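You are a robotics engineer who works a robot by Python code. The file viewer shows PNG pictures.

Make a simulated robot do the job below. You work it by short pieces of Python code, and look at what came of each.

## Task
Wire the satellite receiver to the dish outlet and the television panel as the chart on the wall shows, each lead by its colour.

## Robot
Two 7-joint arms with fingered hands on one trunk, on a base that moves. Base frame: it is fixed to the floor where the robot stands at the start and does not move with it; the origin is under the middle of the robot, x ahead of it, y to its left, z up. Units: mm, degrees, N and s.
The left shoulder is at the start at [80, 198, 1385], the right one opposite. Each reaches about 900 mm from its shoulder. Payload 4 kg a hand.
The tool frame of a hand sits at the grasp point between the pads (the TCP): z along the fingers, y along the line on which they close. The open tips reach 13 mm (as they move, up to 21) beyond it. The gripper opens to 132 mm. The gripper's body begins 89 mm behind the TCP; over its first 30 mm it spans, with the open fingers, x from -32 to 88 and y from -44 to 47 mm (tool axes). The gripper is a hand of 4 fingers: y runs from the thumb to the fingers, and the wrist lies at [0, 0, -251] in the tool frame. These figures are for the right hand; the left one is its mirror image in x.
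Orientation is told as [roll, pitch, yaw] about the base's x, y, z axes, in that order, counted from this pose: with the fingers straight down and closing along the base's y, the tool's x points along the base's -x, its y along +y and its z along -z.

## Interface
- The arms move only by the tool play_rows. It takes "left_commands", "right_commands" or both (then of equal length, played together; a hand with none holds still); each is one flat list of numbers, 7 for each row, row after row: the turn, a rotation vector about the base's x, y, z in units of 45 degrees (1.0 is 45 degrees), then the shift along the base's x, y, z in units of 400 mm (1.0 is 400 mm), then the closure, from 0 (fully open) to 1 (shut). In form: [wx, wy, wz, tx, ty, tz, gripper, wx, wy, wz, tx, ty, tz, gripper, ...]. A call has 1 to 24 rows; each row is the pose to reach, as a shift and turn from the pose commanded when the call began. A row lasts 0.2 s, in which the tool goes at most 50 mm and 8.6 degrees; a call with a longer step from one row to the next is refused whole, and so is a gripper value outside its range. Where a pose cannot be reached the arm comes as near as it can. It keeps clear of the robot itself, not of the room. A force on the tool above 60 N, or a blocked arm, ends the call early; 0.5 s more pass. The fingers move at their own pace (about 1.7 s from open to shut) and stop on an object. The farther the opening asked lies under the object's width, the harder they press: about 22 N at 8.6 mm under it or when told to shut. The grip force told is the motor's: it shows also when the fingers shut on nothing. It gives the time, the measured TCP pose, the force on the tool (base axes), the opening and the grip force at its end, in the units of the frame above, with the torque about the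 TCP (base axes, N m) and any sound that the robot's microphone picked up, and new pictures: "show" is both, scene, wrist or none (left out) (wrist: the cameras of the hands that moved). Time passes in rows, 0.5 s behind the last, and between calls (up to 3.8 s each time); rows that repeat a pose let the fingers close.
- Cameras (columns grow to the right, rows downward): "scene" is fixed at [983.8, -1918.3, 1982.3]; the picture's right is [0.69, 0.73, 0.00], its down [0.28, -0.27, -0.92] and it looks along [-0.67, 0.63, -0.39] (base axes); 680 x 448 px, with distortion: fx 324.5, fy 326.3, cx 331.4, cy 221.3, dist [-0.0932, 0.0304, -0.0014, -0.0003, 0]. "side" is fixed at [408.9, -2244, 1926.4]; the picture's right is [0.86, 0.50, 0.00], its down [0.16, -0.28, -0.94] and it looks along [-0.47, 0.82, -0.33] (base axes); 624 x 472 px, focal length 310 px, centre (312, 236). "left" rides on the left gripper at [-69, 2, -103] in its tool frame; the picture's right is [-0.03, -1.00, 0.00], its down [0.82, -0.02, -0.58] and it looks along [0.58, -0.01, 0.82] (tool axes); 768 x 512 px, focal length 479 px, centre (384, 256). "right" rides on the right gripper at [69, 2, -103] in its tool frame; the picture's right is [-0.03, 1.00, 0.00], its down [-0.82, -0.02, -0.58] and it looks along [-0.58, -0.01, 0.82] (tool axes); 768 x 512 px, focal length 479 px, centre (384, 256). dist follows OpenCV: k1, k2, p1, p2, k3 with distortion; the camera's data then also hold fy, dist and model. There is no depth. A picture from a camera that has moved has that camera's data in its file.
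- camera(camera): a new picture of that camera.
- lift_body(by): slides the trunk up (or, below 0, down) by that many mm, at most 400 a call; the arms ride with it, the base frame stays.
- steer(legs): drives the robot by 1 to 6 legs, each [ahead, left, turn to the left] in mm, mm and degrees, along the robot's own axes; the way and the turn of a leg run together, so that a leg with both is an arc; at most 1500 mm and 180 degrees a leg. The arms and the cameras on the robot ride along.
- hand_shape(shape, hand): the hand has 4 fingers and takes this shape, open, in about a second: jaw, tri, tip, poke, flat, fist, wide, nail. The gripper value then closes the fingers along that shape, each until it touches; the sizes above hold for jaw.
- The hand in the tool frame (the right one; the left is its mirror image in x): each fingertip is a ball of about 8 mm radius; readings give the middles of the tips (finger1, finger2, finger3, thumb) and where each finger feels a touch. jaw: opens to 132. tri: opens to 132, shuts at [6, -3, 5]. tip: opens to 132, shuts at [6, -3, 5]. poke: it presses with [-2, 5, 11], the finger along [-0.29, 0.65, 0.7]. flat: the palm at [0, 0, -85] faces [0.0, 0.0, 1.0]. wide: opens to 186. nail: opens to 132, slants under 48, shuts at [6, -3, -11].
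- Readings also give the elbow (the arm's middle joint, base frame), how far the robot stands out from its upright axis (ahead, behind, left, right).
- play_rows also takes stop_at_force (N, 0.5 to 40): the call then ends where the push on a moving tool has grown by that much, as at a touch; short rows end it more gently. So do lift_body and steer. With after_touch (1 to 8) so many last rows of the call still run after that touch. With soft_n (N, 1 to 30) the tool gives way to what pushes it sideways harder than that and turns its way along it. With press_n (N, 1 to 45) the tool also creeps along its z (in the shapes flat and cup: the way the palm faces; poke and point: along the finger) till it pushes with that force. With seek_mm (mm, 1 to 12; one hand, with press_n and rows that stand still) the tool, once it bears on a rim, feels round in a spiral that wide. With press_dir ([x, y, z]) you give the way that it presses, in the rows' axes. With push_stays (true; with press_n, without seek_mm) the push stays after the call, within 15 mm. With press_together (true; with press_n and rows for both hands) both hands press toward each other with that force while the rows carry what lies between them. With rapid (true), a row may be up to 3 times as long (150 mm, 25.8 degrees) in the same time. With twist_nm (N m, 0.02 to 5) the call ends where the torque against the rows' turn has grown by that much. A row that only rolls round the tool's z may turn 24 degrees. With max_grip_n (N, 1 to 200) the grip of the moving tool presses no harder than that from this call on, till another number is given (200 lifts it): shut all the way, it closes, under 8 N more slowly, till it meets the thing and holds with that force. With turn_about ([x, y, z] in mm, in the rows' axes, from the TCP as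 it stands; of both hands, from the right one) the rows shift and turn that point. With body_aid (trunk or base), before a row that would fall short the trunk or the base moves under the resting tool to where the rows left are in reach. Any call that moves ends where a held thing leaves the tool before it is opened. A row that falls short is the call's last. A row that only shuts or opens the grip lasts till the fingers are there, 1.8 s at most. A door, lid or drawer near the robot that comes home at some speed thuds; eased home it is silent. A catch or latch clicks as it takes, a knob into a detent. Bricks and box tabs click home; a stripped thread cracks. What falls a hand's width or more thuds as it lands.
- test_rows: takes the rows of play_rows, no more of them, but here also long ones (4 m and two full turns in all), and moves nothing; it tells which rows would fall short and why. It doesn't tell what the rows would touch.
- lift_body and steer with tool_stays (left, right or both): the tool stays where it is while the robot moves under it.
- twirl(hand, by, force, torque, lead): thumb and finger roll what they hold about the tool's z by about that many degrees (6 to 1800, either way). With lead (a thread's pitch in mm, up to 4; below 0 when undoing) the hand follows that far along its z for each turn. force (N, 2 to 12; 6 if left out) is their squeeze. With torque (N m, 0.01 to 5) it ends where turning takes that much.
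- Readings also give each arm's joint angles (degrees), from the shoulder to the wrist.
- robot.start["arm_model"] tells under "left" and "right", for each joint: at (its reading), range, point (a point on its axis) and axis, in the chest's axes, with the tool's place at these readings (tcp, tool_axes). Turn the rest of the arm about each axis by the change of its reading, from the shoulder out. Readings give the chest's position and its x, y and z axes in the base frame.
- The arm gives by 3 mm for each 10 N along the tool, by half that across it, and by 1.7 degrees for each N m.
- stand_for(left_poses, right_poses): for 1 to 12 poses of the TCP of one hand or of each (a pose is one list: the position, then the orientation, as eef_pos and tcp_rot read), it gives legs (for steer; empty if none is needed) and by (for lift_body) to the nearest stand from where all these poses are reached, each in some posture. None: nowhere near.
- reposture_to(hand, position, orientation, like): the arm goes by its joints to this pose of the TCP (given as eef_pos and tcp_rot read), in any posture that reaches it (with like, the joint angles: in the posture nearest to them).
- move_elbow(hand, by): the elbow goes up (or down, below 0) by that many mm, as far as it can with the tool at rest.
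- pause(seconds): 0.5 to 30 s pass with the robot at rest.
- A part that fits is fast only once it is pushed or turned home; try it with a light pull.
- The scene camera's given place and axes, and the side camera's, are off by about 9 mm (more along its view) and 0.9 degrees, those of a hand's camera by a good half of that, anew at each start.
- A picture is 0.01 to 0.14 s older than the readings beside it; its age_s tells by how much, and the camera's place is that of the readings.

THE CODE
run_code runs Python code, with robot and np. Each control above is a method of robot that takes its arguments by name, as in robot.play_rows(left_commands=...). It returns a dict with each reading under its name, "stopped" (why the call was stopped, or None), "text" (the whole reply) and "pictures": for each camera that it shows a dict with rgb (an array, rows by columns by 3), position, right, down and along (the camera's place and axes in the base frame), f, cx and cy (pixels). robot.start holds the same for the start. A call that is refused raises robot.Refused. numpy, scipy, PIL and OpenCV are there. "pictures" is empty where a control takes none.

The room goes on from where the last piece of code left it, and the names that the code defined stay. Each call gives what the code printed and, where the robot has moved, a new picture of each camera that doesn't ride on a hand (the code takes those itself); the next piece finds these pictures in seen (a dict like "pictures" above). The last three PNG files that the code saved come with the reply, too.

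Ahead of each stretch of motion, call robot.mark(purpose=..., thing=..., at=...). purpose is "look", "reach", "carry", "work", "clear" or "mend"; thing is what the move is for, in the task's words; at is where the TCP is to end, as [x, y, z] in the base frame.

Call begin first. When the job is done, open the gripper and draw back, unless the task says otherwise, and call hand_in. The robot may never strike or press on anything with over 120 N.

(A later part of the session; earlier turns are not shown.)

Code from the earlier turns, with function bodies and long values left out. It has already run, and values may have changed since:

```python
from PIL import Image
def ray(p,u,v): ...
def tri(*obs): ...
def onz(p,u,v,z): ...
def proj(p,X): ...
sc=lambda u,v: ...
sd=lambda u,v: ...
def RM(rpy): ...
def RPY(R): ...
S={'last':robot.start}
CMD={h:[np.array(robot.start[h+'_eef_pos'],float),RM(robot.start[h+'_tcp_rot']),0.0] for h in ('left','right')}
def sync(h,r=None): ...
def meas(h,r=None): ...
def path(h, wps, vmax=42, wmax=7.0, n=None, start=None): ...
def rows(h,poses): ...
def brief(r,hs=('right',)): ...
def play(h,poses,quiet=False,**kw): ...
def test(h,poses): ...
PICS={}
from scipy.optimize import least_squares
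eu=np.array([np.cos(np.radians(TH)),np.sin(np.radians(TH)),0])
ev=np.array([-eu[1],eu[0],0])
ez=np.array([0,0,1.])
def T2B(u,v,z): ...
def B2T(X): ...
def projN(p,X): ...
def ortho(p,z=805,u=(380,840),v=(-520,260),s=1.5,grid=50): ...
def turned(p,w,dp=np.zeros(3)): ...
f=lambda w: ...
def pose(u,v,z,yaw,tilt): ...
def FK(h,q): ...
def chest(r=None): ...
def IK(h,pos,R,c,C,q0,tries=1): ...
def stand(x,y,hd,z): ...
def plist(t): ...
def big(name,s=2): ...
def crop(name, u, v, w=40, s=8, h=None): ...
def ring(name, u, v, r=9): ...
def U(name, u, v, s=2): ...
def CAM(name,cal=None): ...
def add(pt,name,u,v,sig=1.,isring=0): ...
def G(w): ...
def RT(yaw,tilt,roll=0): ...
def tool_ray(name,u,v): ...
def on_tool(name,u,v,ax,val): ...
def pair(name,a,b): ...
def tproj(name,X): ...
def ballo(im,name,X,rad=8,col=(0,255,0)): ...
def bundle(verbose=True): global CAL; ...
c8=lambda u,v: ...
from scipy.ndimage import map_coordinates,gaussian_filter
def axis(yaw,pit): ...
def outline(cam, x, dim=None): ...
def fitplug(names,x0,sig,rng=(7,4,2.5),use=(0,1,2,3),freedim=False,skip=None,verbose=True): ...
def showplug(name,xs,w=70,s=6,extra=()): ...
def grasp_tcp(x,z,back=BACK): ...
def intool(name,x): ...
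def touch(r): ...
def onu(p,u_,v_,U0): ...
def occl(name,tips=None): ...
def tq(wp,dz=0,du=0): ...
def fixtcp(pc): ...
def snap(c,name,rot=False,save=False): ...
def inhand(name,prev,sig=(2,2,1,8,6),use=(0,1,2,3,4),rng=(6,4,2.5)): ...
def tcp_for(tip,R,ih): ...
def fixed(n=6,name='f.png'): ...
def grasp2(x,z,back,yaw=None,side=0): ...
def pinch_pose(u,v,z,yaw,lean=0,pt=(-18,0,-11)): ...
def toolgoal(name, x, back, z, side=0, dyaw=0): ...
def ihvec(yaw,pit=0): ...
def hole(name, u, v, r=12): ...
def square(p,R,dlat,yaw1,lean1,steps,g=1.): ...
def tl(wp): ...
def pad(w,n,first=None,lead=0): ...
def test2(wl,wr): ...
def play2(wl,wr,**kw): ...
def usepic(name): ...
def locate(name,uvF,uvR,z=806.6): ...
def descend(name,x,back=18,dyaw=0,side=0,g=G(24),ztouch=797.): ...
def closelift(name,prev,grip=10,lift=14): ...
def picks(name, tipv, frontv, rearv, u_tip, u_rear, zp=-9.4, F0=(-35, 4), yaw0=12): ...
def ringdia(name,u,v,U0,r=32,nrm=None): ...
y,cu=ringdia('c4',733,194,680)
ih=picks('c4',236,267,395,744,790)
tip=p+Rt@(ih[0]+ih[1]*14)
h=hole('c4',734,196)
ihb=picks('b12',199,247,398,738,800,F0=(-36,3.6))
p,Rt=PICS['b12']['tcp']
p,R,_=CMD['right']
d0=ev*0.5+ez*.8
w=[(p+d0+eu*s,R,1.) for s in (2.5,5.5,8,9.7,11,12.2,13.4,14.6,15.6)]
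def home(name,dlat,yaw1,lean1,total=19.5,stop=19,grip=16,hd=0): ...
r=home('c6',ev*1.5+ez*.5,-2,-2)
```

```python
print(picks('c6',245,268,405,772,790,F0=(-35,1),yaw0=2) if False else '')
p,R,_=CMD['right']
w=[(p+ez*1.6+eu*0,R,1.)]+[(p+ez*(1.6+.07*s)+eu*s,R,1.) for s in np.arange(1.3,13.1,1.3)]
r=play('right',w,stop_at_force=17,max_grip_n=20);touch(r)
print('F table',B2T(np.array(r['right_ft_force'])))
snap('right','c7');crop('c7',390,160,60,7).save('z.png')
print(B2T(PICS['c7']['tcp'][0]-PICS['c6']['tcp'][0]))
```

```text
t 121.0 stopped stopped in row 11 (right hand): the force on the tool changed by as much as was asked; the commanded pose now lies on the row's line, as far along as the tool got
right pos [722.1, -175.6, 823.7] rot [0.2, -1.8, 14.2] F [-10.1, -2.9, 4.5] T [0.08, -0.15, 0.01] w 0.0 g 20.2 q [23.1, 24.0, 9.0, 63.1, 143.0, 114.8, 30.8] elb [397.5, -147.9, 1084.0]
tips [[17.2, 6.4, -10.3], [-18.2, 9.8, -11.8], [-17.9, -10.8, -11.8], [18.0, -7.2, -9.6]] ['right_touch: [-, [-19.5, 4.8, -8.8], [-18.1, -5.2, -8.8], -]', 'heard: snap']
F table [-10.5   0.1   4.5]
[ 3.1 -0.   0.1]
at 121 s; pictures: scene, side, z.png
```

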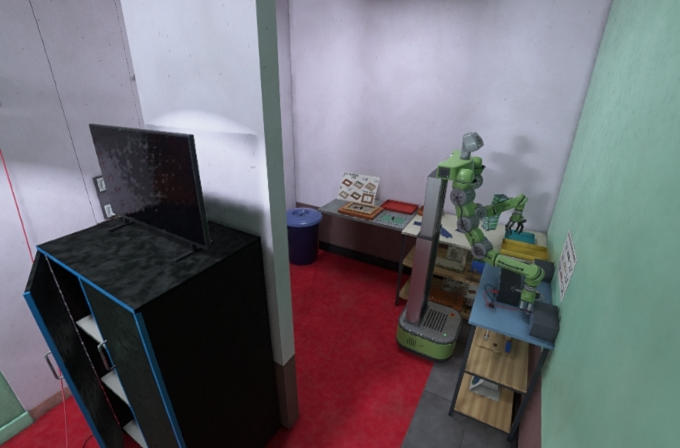

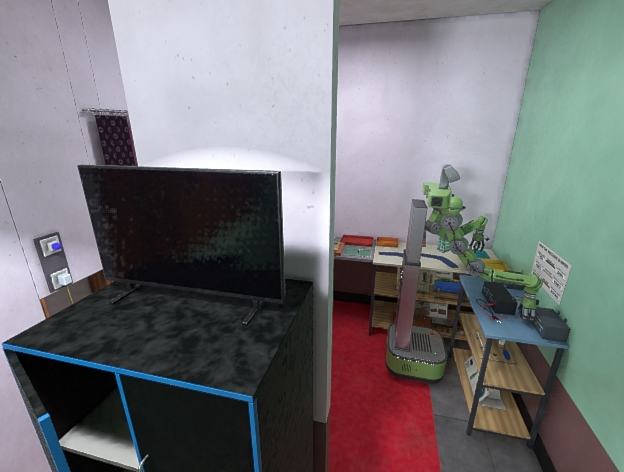

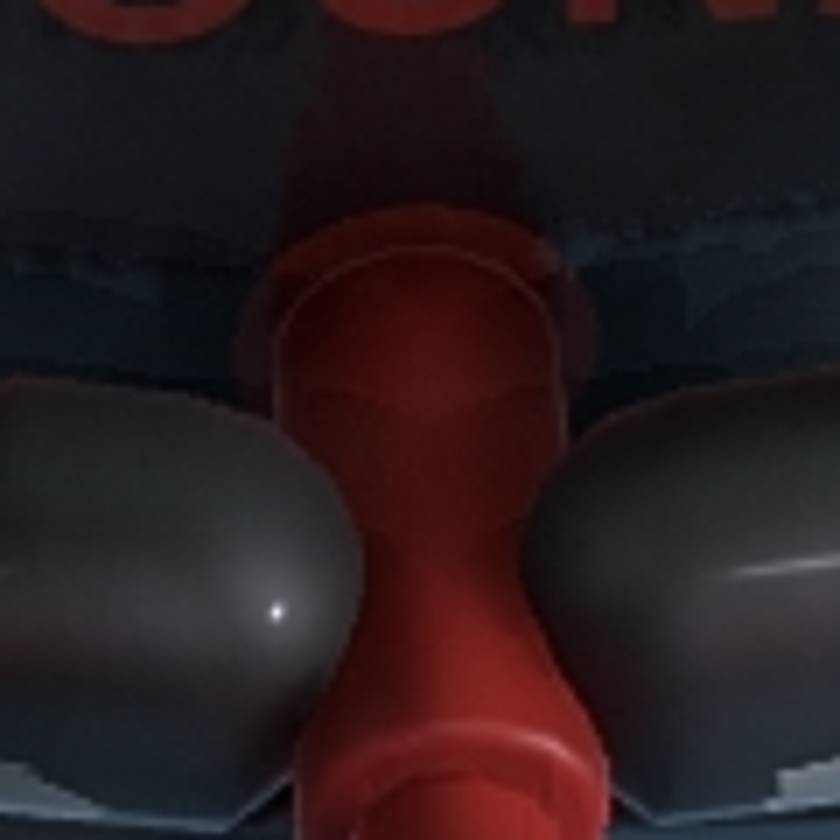

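```python
def pull(name,prev,dist,hd=0,dz=0):
    p,R,_=CMD['right'];a=axis(hd,0)
    r=play('right',[(p-a*dist*f+ez*dz*f,R,1.) for f in (.35,.7,.9,1,1,1)]);touch(r)
    print('F table',B2T(np.array(r['right_ft_force'])))
    snap('right',name);Image.fromarray(np.hstack([np.array(crop(prev,390,160,60,7)),np.array(crop(name,390,160,60,7))])).save('z.png');return r
r=pull('c8','c7',7)
```

```text
t 126.4 stopped None
right pos [722.2, -176.5, 824.0] rot [0.1, -1.7, 14.4] F [4.8, 1.4, 1.6] T [-0.04, 0.0, 0.04] w 0.0 g 20.0 q [23.2, 23.1, 9.6, 64.1, 142.5, 115.6, 30.1] elb [389.5, -144.8, 1083.3]
tips [[17.2, 6.4, -10.3], [-18.2, 9.8, -11.8], [-17.9, -10.8, -11.8], [18.0, -7.2, -9.6]] ['left_mean force: [-0.33, -0.01, -0.33]', 'right_mean force: [4.8, 1.86, 2.02]', 'right_touch: [-, [-19.4, 5.3, -9.3], [-16.9, -6.3, -9.7], -]']
F table [ 5.  -0.   1.6]
at 127 s; pictures: scene, side, z.png
```

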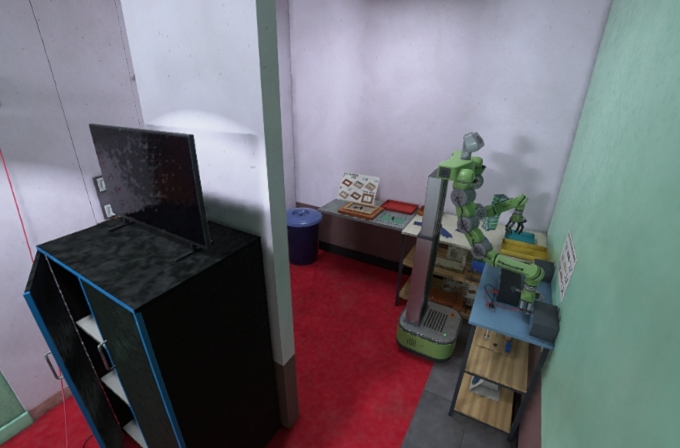

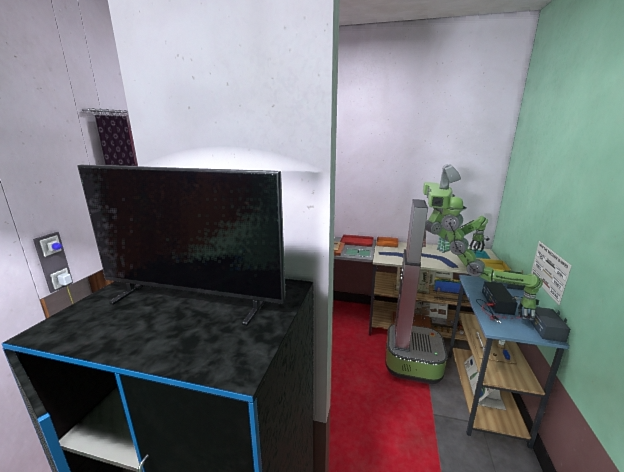

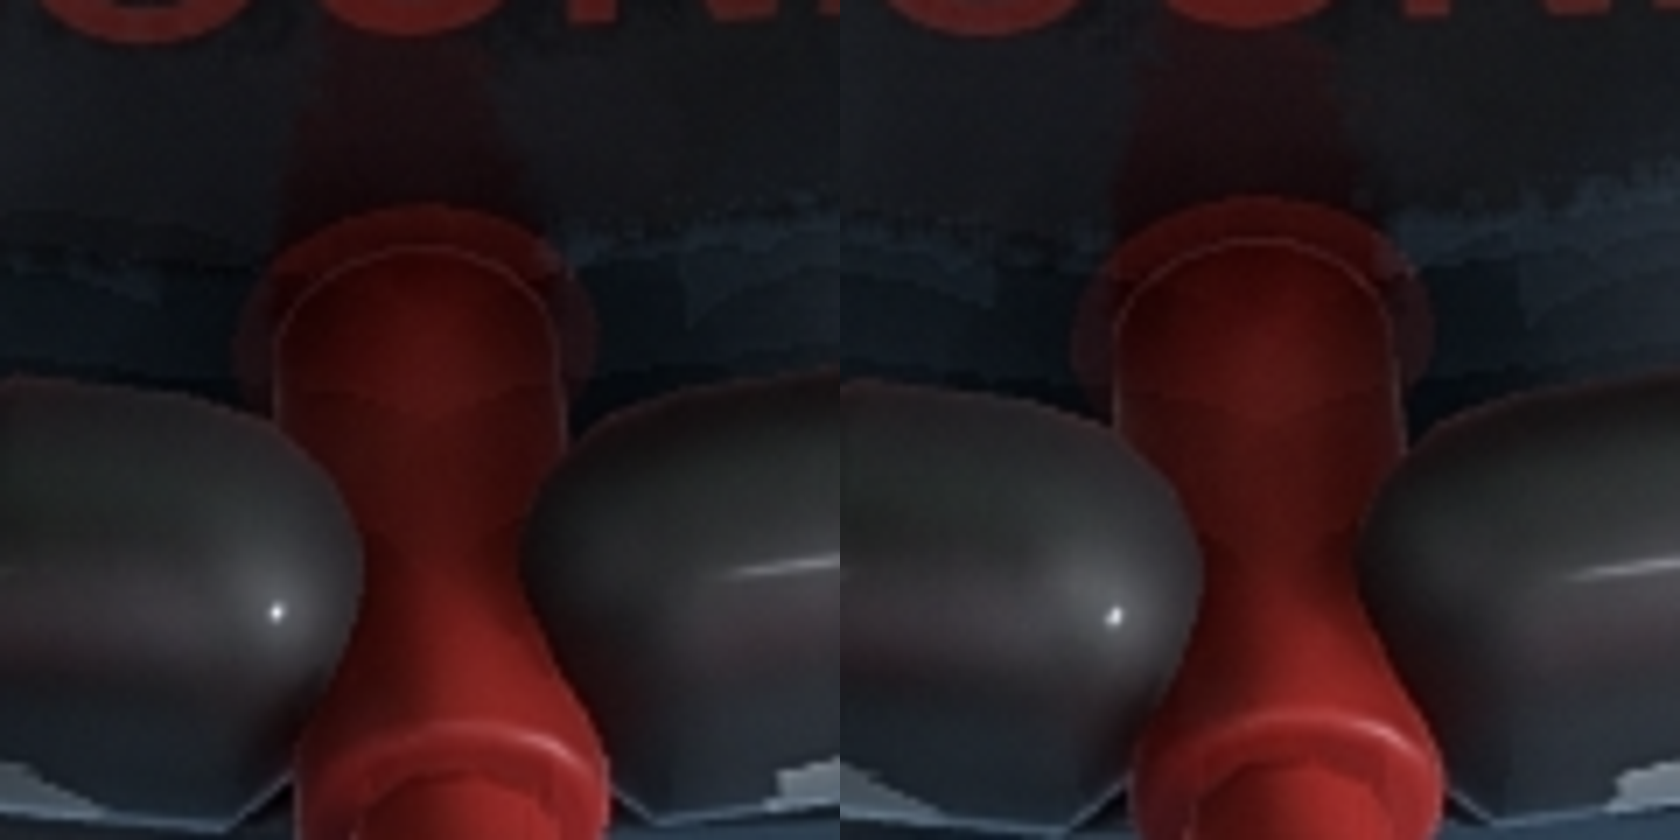

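```python
print('rec corner',B2T(onz(*U('c6',325,818),801)))
robot.mark(purpose='clear',thing='red lead',at=[float(v) for v in T2B(635,-374,900)])
p,R,_=CMD['right']
r=play('right',[(p+eu*2-ev*1,R,G(20))]);touch(r)
sync('right');p,R,g=CMD['right']
tg,R2=pinch_pose(573,45,848,112,6)
wp=[(p+ez*30-eu*3,R,g),(T2B(635,-365,905),RT(3,0),G(24)),(T2B(600,-170,925),RT(58,0),G(26)),(tg+ez*68-ev*10,RT(104,-4),G(26)),(tg,R2,G(26))]
w=path('right',wp,vmax=36,wmax=7.4);print(len(w));t=test('right',w[:24])
if 'every row' in t['text'] and len(w)<=24:
    robot.mark(purpose='reach',thing='yellow lead',at=[float(v) for v in tg-ez*40])
    r=play('right',w);touch(r)
    snap('right','d1');big('d1')
    A,B=fixed()
```

```text
rec corner [ 612.1 -310.3  801. ]
t 127.6 stopped None
right pos [720.0, -177.3, 822.9] rot [0.1, -1.6, 14.3] F [-1.0, 0.3, -0.1] T [0.02, -0.01, 0.01] w 12.0 g 0.0 q [23.3, 23.5, 9.3, 63.5, 142.7, 115.3, 30.3] elb [394.9, -146.4, 1084.0]
tips [[18.2, 12.8, -11.1], [-19.0, 15.8, -11.3], [-17.5, -13.4, -10.4], [17.8, -14.9, -10.0]] []
20
every row is in reach
right fingertips at the last pose, as now bent (base frame): [[547.0, 166.0, 852.0], [524.0, 194.0, 848.0], [551.0, 215.0, 848.0], [575.0, 188.0, 852.0]]
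t 132.9 stopped None
right pos [549.6, 189.7, 838.8] rot [-0.2, 6.2, 128.3] F [0.0, -0.4, 0.9] T [0.02, 0.02, -0.03] w 25.0 g 0.0 q [-30.4, 6.9, 27.2, 66.6, 129.3, 125.4, -37.0] elb [303.0, -15.8, 1077.0]
tips [[18.7, 19.7, -9.9], [-17.9, 21.2, -10.6], [-18.3, -20.7, -10.6], [18.3, -21.7, -10.6]] []
at 133 s; pictures: scene, side, d1.png, f.png
```

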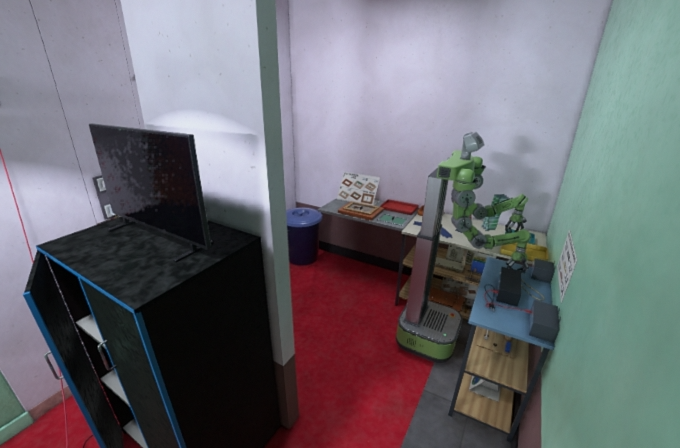

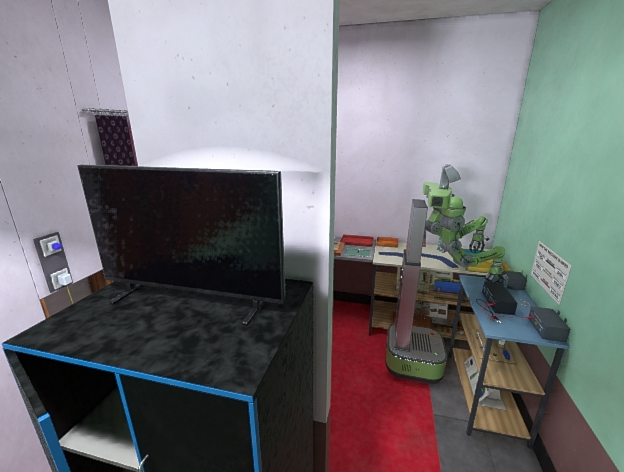

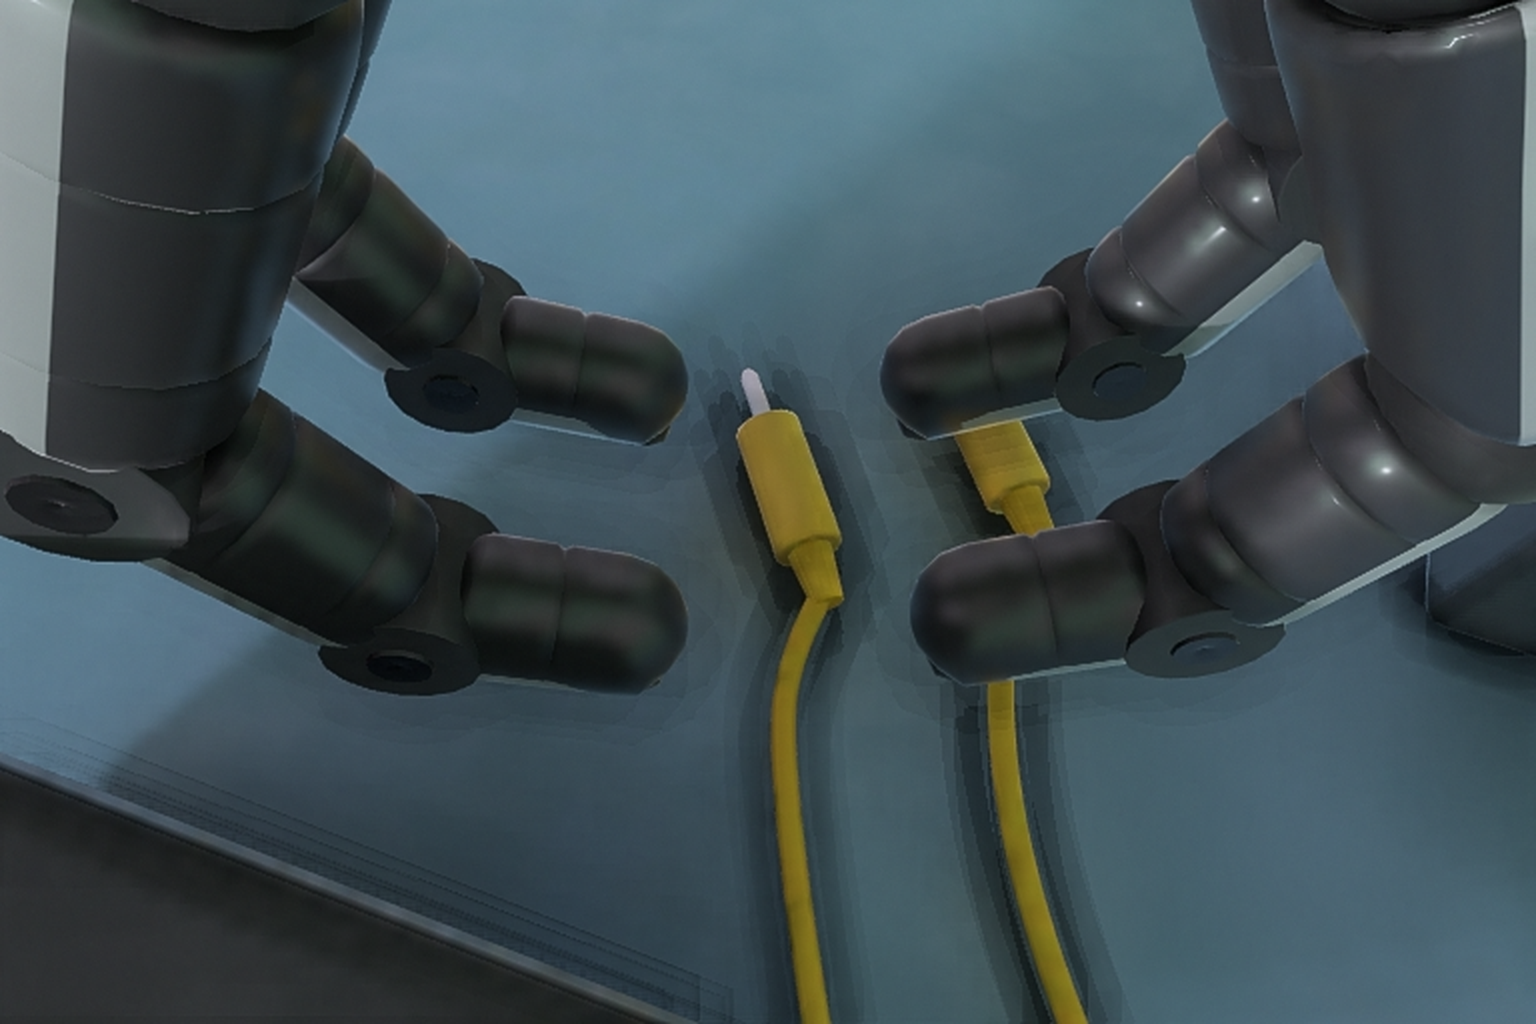

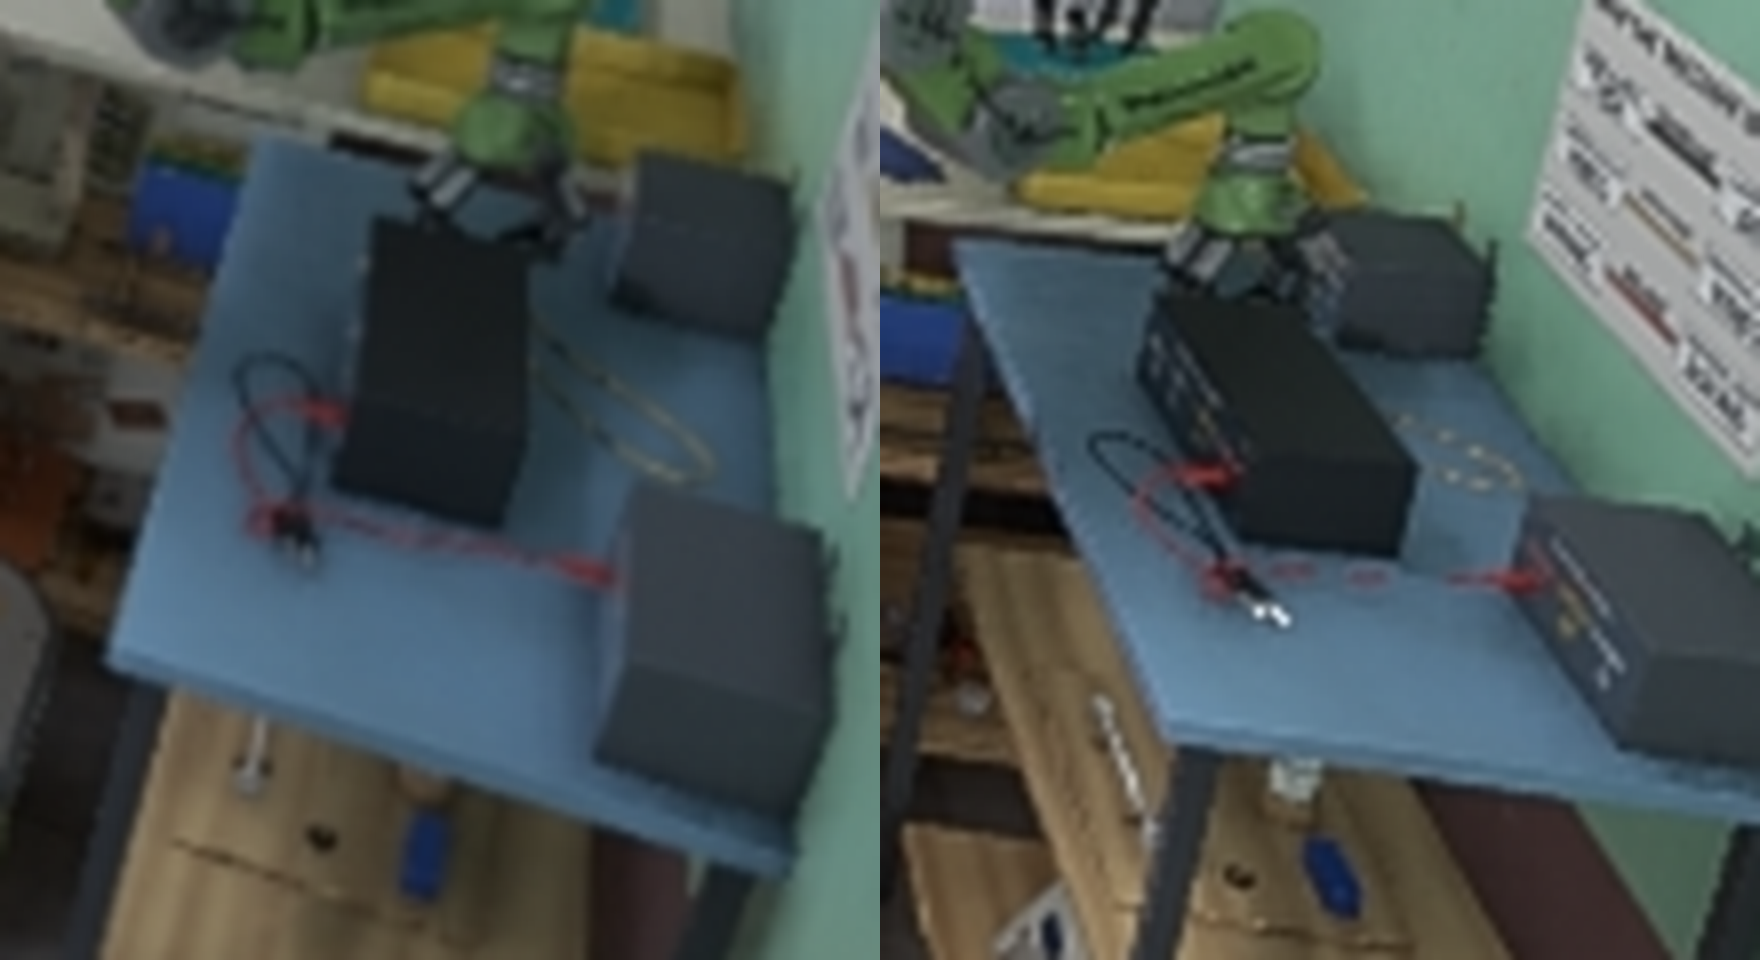

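```python
x=locate('d1',(766,428),(810,549));xy=x
usepic('d1');P0=B2T(T2B(*x[:3])-axis(x[3],0)*17.5);print(P0)
yaw=114;lean=6;lf=np.array([-np.sin(np.radians(yaw)),np.cos(np.radians(yaw))])
ZP=808.3   # height of the tips' middles with the nails on the table
def pp(side,h,g=G(21)):
    t,R=pinch_pose(*(P0[:2]+lf*side),ZP+h,yaw,lean);return (t,R,g)
S['thing']='yellow lead'
w=path('right',[pp(3.5,12)],vmax=14)[:-1]+[pp(4,9)]
r=play('right',w,quiet=True)
r=play('right',[pp(4.5,6),pp(6.5,4),pp(8,2.5),pp(8.5,1.2),pp(8.5,.2),pp(8.5,-.8),pp(8.5,-1.8),pp(8.5,-2.8),pp(8.5,-3.8)],stop_at_force=2.5);touch(r)
snap('right','d2');big('d2');print(B2T(PICS['d2']['tcp'][0]+PICS['d2']['tcp'][1]@np.array([-18,0,-11.])))
```

```text
plug [565.3  61.2 806.5 126.6  -0.1] tip [557.   72.4 806.5] rms 0.43 
[575.8  47.1 806.5]
t 136.2 stopped stopped in row 8 (right hand): the force on the tool changed by as much as was asked; the commanded pose now lies on the row's line, as far along as the tool got
right pos [543.7, 185.3, 799.6] rot [-0.1, 6.1, 130.5] F [-0.4, 0.1, -0.7] T [0.02, -0.02, -0.02] w 21.2 g 0.0 q [-30.6, 7.7, 22.1, 65.2, 134.6, 116.3, -33.0] elb [301.0, -21.8, 1065.4]
tips [[18.4, 19.1, -10.1], [-17.9, 19.1, -10.9], [-17.6, -19.1, -11.0], [17.7, -18.7, -10.6]] []
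[567.   42.4 808.7]
at 136 s; pictures: scene, side, d2.png
```

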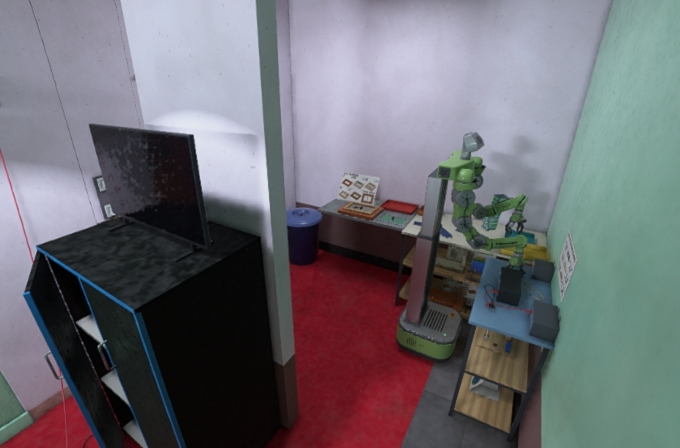

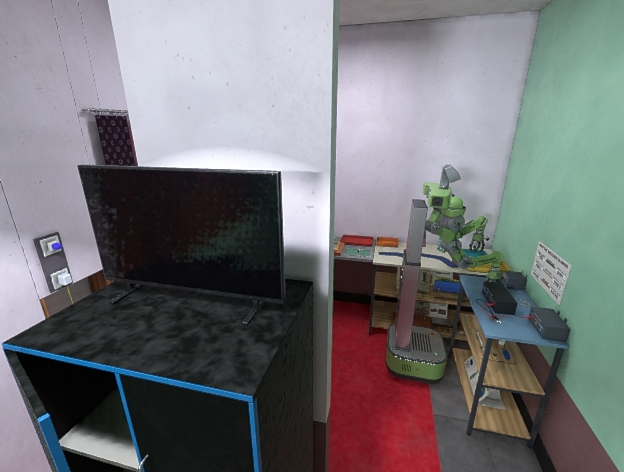

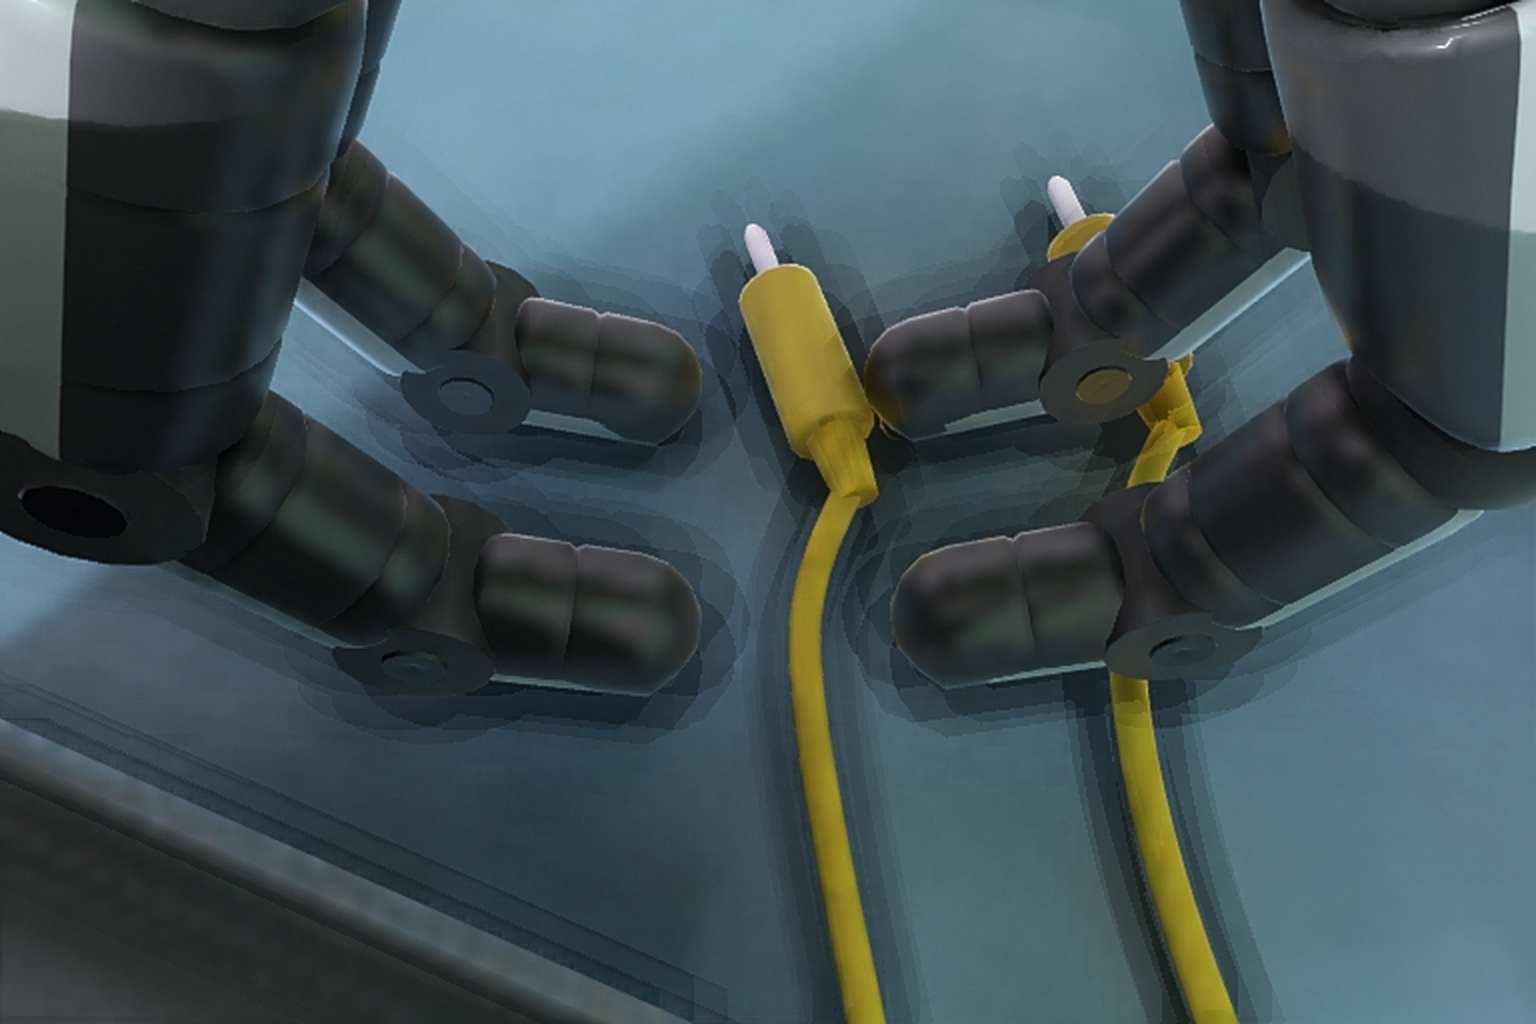

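```python
def closelift(name,grip=10,lift=14):
    p,R,_=CMD['right']
    r=play('right',[(p,R,CMD['right'][2])]+[(p,R,1.)]*6,press_n=2.5,press_dir=[0,0,-1],max_grip_n=grip,quiet=True);touch(r);sync('right')
    p,R,_=CMD['right']
    r=play('right',[(p+ez*d,R,1.) for d in (2,7,lift)]);touch(r)
    snap('right',name);big(name);crop(name,385,175,80,6).save('z.png')
closelift('d3')
```

```text
tips [[17.8, 5.1, -10.7], [-18.0, 11.5, -12.3], [-17.4, -10.2, -11.3], [18.3, -6.0, -10.5]] ['left_mean force: [0.12, 0.11, 0.04]', 'right_mean force: [-0.18, -0.06, 1.85]', 'right_touch: [-, [-20.2, 5.9, -10.0], [-17.4, -6.2, -10.0], -]']
t 139.8 stopped None
right pos [543.6, 186.9, 811.6] rot [-0.2, 6.1, 130.4] F [0.5, 0.2, -0.2] T [0.01, 0.01, -0.02] w 0.0 g 9.8 q [-30.6, 6.7, 24.0, 66.3, 132.9, 119.3, -34.9] elb [298.3, -22.2, 1068.3]
tips [[17.8, 5.1, -10.7], [-18.0, 11.5, -12.3], [-17.4, -10.2, -11.3], [18.3, -6.0, -10.5]] ['right_touch: [-, [-19.9, 5.8, -11.4], [-17.5, -6.4, -11.4], -]']
at 140 s; pictures: scene, side, d3.png, z.png
```

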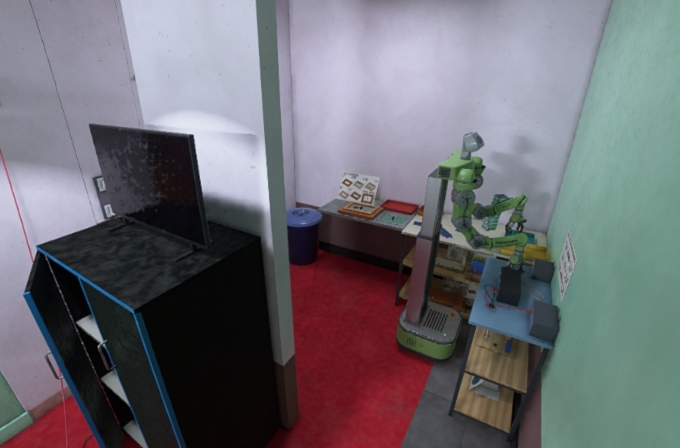

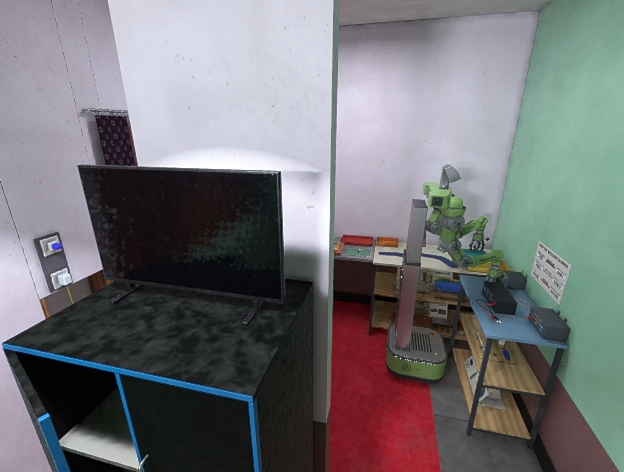

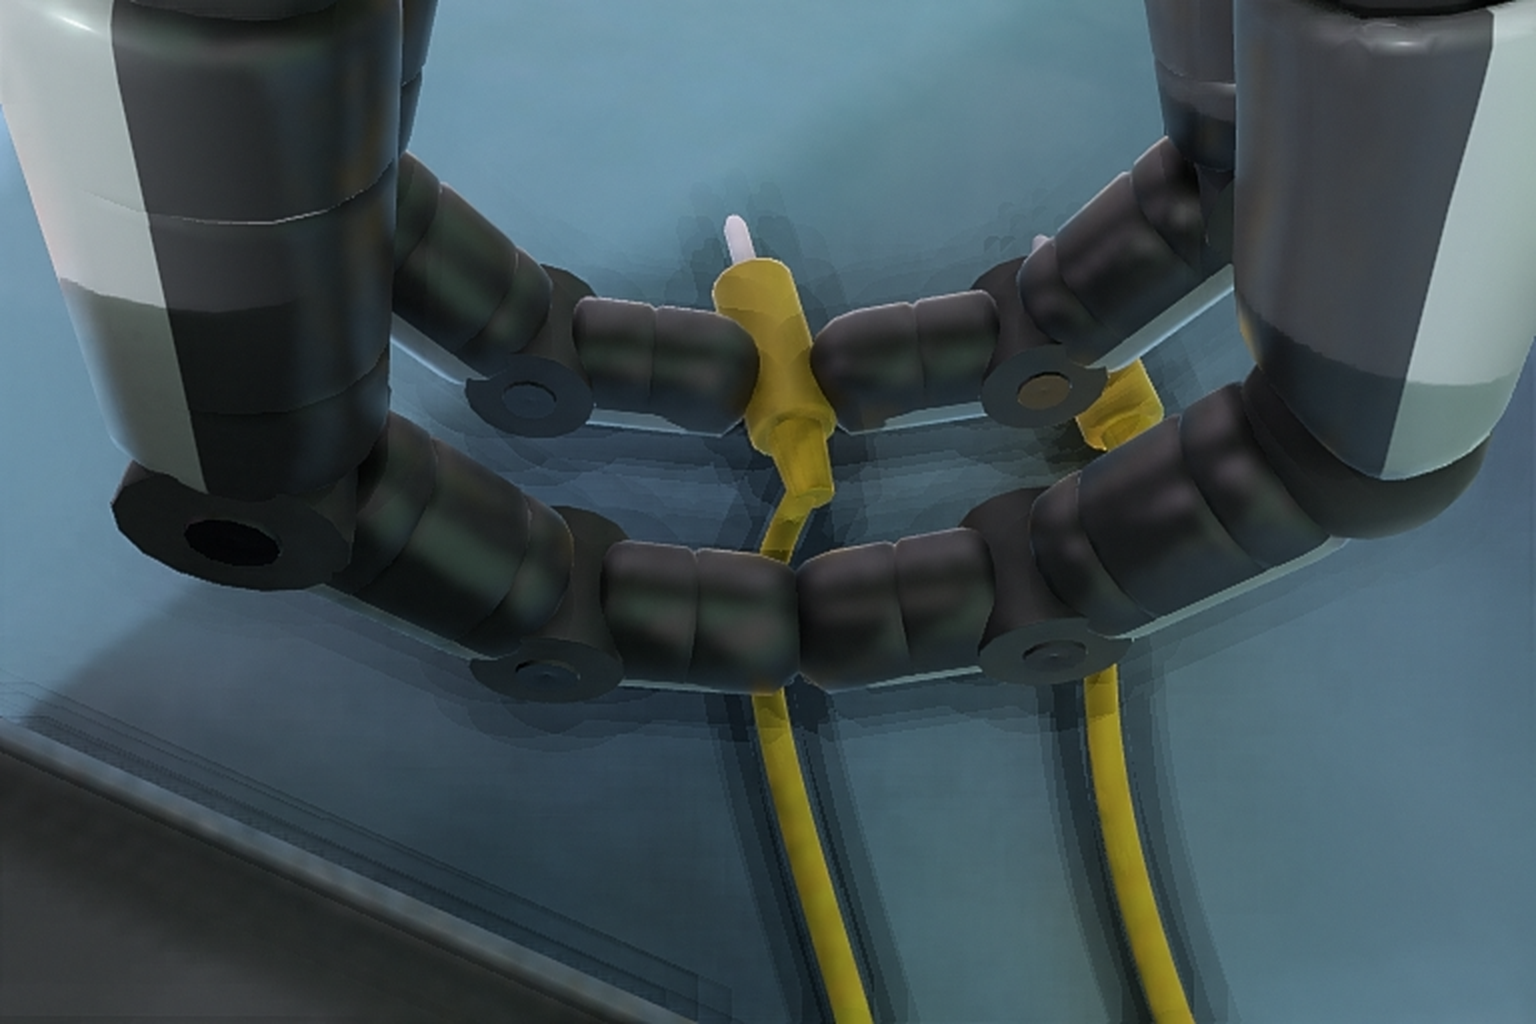

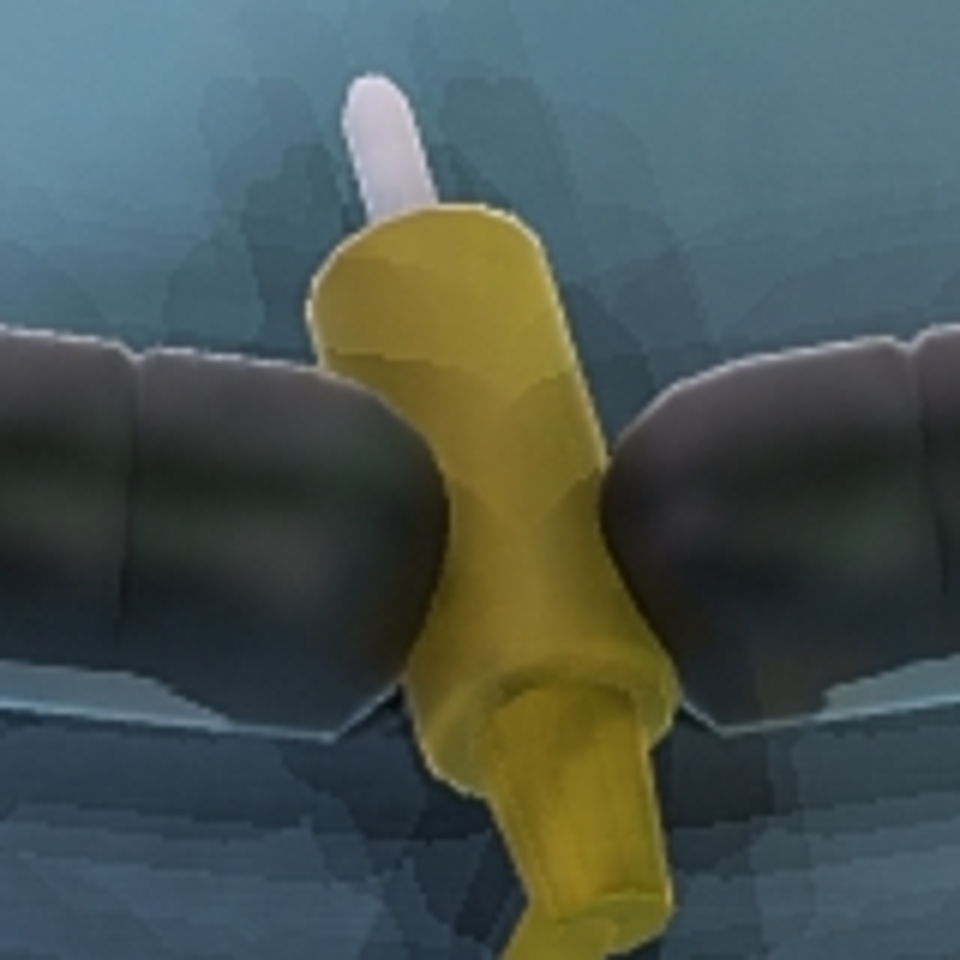

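```python
import inspect
ih=picks('d3',214,258,405,735,792)
snap('right','d4');big('d4');fixed()
```

```text
picks F [-35.9   4.  -11.1] yaw,pitch [10.3  5.3] res [ 0.4 -0.7  0.3 -0.   0. ] tip [-49.6   6.5 -12.4]
at 140 s; pictures: d4.png, f.png
```

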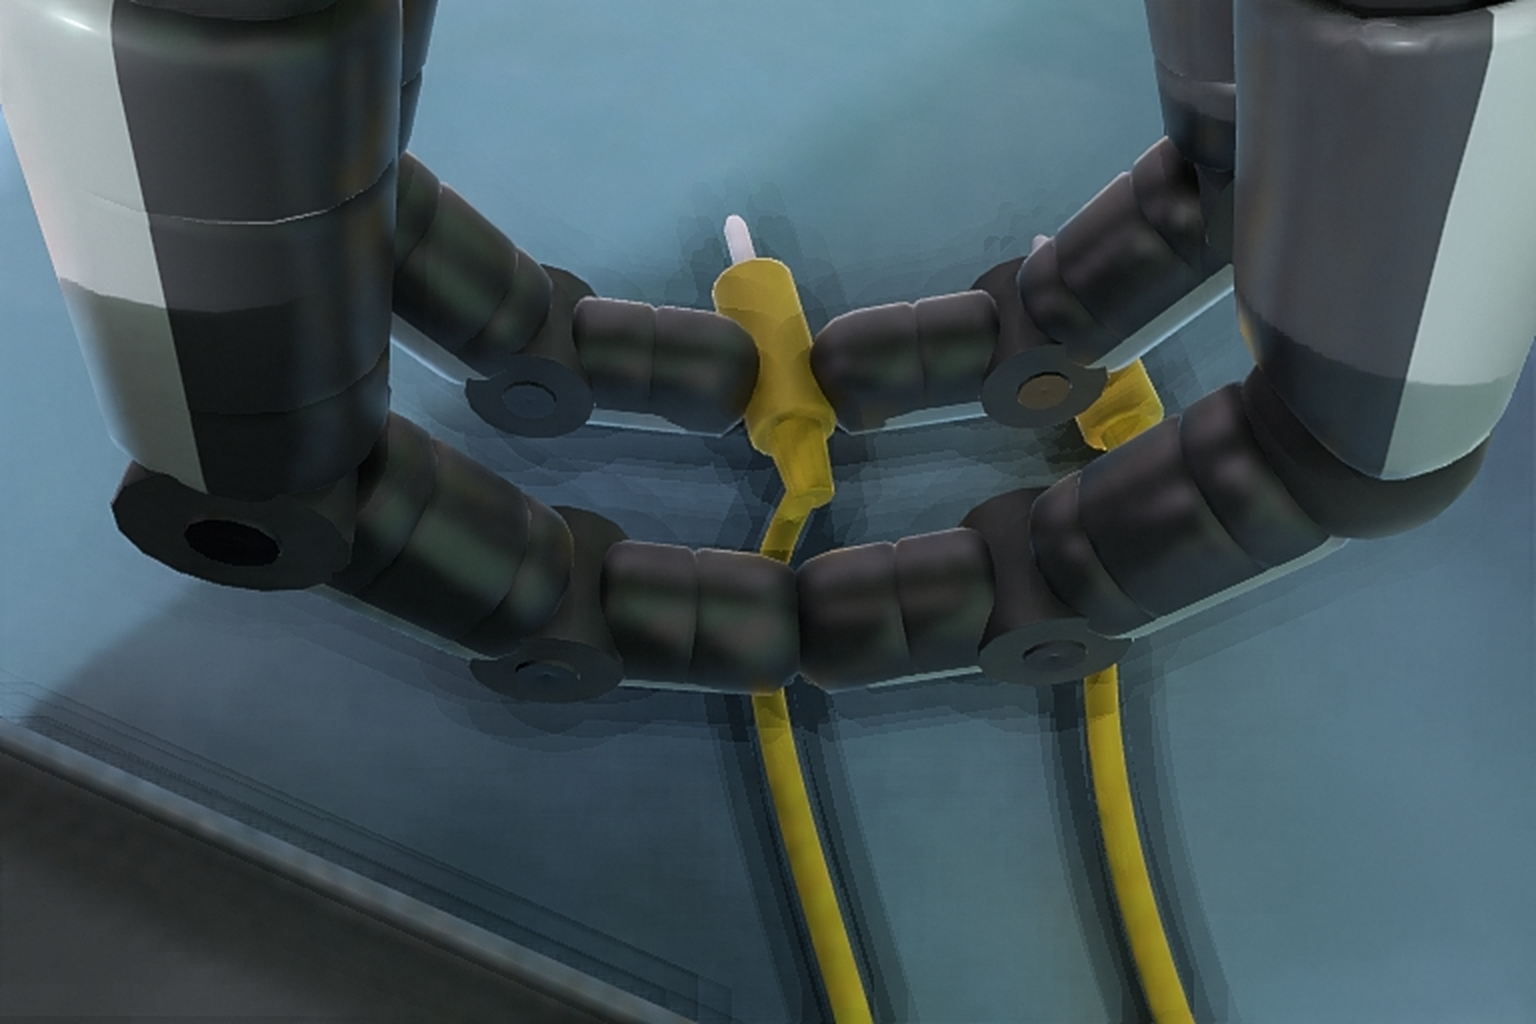

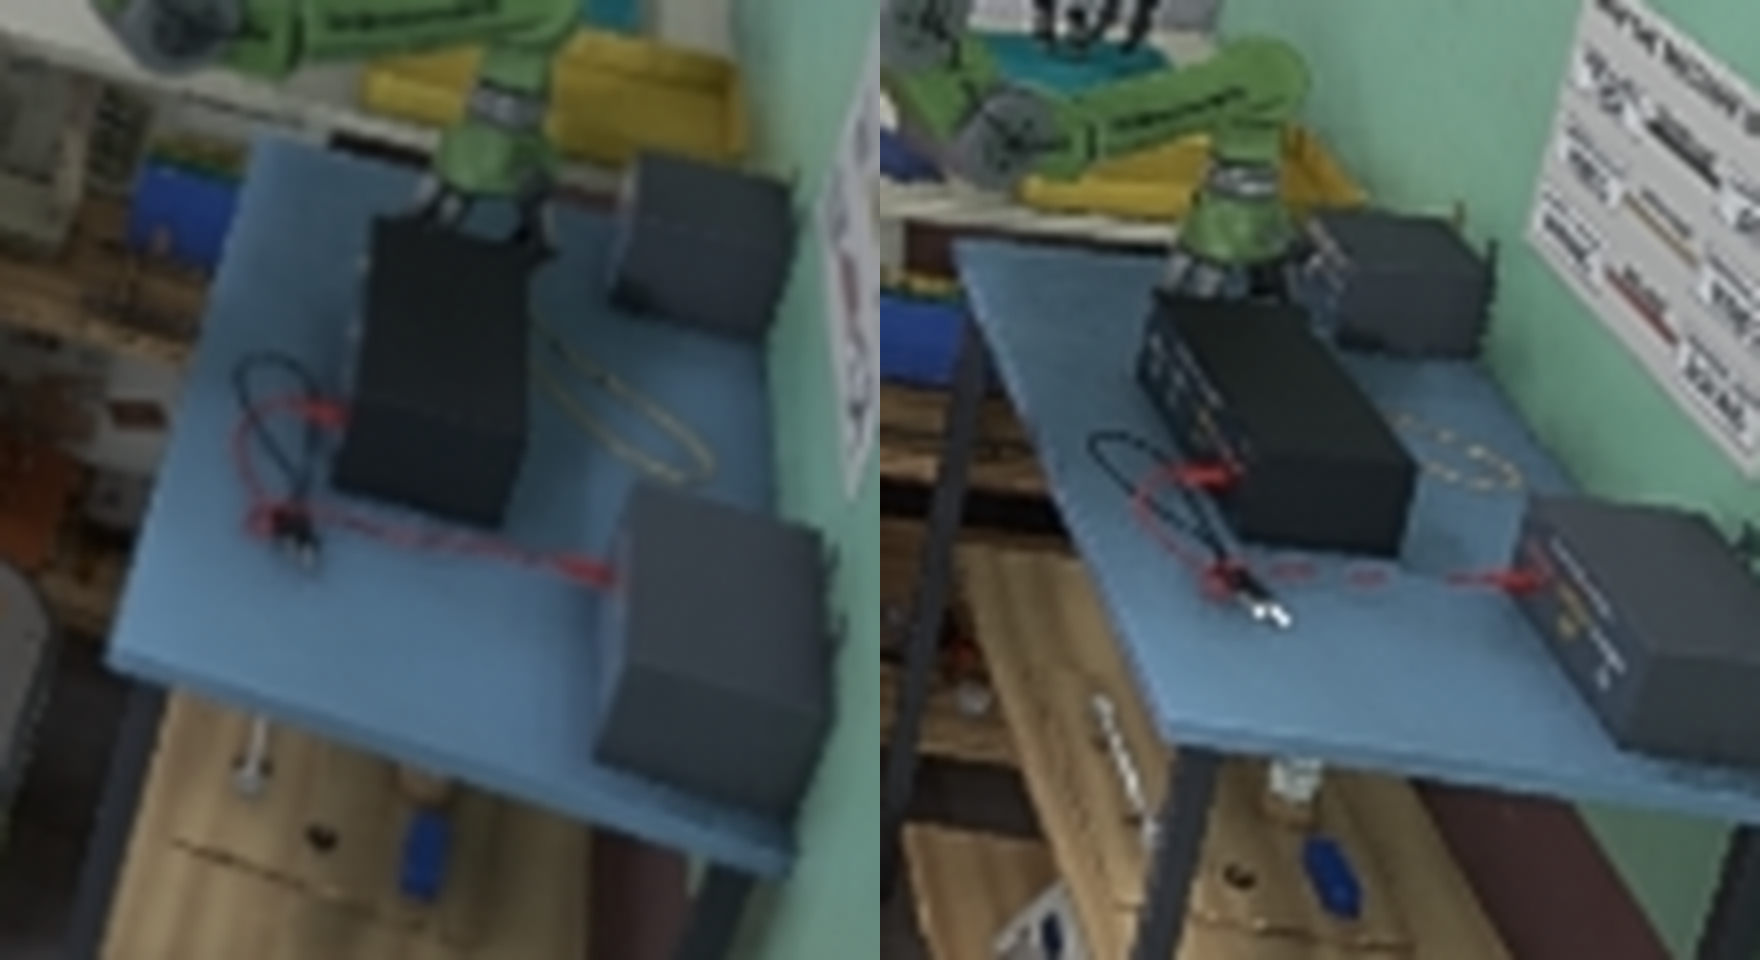

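```python
usepic('d4')
print(B2T(CMD['right'][0]))
Rg=RT(-4.3,-5.3)
pg=tcp_for(T2B(458,-203,858),Rg,ih);print(B2T(pg))
wr=path('right',[(T2B(566,28,865),RT(112,-4),1.),(T2B(535,15,925),RT(95,-2),1.),(T2B(470,-45,932),RT(55,-2),1.),(T2B(420,-140,905),RT(15,-4),1.),(pg,Rg,1.)],n=24)
gl=CMD['left'][2]
wl=pad(path('left',[(T2B(560,190,985),RT(-82,8),gl)],n=10),24,first=tuple(CMD['left']),lead=14)
test2(wl,wr)
for q,R,g in wr: print(np.round(B2T(q)),end=' ')
# final poses
for (vv,ti,yw) in [(-125,30,-90),(-125,35,-100)]:
  for tipv in (-204,-73):
    a=[(T2B(560,190,985),RT(-82,8),gl),(T2B(558,20,950),RT(yw,ti*.7),gl),(T2B(556,vv,912),RT(yw,ti),gl),(T2B(556,vv,912),RT(yw,ti),gl)]
    b=[(T2B(535,15,925),RT(95,-2),1.),(T2B(420,-140,905),RT(15,-4),1.),(pg,Rg,1.),(tcp_for(T2B(502,tipv,833),Rg,ih),Rg,1.)]
    a=[tuple(CMD['left']),tuple(CMD['left'])]+a;b=b[:3]+[b[2],b[2],b[3]]
    print(vv,ti,yw,tipv);test2(a,b)
```

```text
[573.8  25.9 812.8]
[ 407.1 -205.7  850.2]
every row is in reach
[572.  26. 826.] [568.  28. 853.] [560.  25. 877.] [550.  21. 897.] [539.  17. 917.] [530.  10. 926.] [521.   2. 927.] [512.  -7. 928.] [503. -15. 928.] [493. -23. 929.] [484. -32. 930.] [475. -40. 931.] [467. -51. 930.] [460. -64. 927.] [453. -77. 923.] [446. -90. 919.] [ 439. -104.  915.] [ 432. -117.  912.] [ 425. -130.  908.] [ 419. -145.  901.] [ 415. -164.  885.] [ 412. -183.  869.] [ 409. -198.  857.] [ 407. -206.  850.] -125 30 -90 -204
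left hand would fall short: row 5, 6 (row 5: joint 5, 7 at its end (1 is at the shoulder); short by 31.0 mm and 2.0 degrees; the last pose is in reach with the trunk moved by -50.0 mm; with body_aid the robot looks for a place from which the rows are in reach)
-125 30 -90 -73
left hand would fall short: row 5, 6 (row 5: joint 5, 7 at its end (1 is at the shoulder); short by 31.0 mm and 2.0 degrees; the last pose is in reach with the trunk moved by -50.0 mm; with body_aid the robot looks for a place from which the rows are in reach)
-125 35 -100 -204
left hand would fall short: row 5, 6 (row 5: joint 5 at its end (1 is at the shoulder); short by 60.0 mm and 5.0 degrees; the last pose is in reach with the trunk moved by -50.0 mm; with body_aid the robot looks for a place from which the rows are in reach)
-125 35 -100 -73
left hand would fall short: row 5, 6 (row 5: joint 5 at its end (1 is at the shoulder); short by 60.0 mm and 5.0 degrees; the last pose is in reach with the trunk moved by -50.0 mm; with body_aid the robot looks for a place from which the rows are in reach)
at 140 s; pictures: scene, side
```

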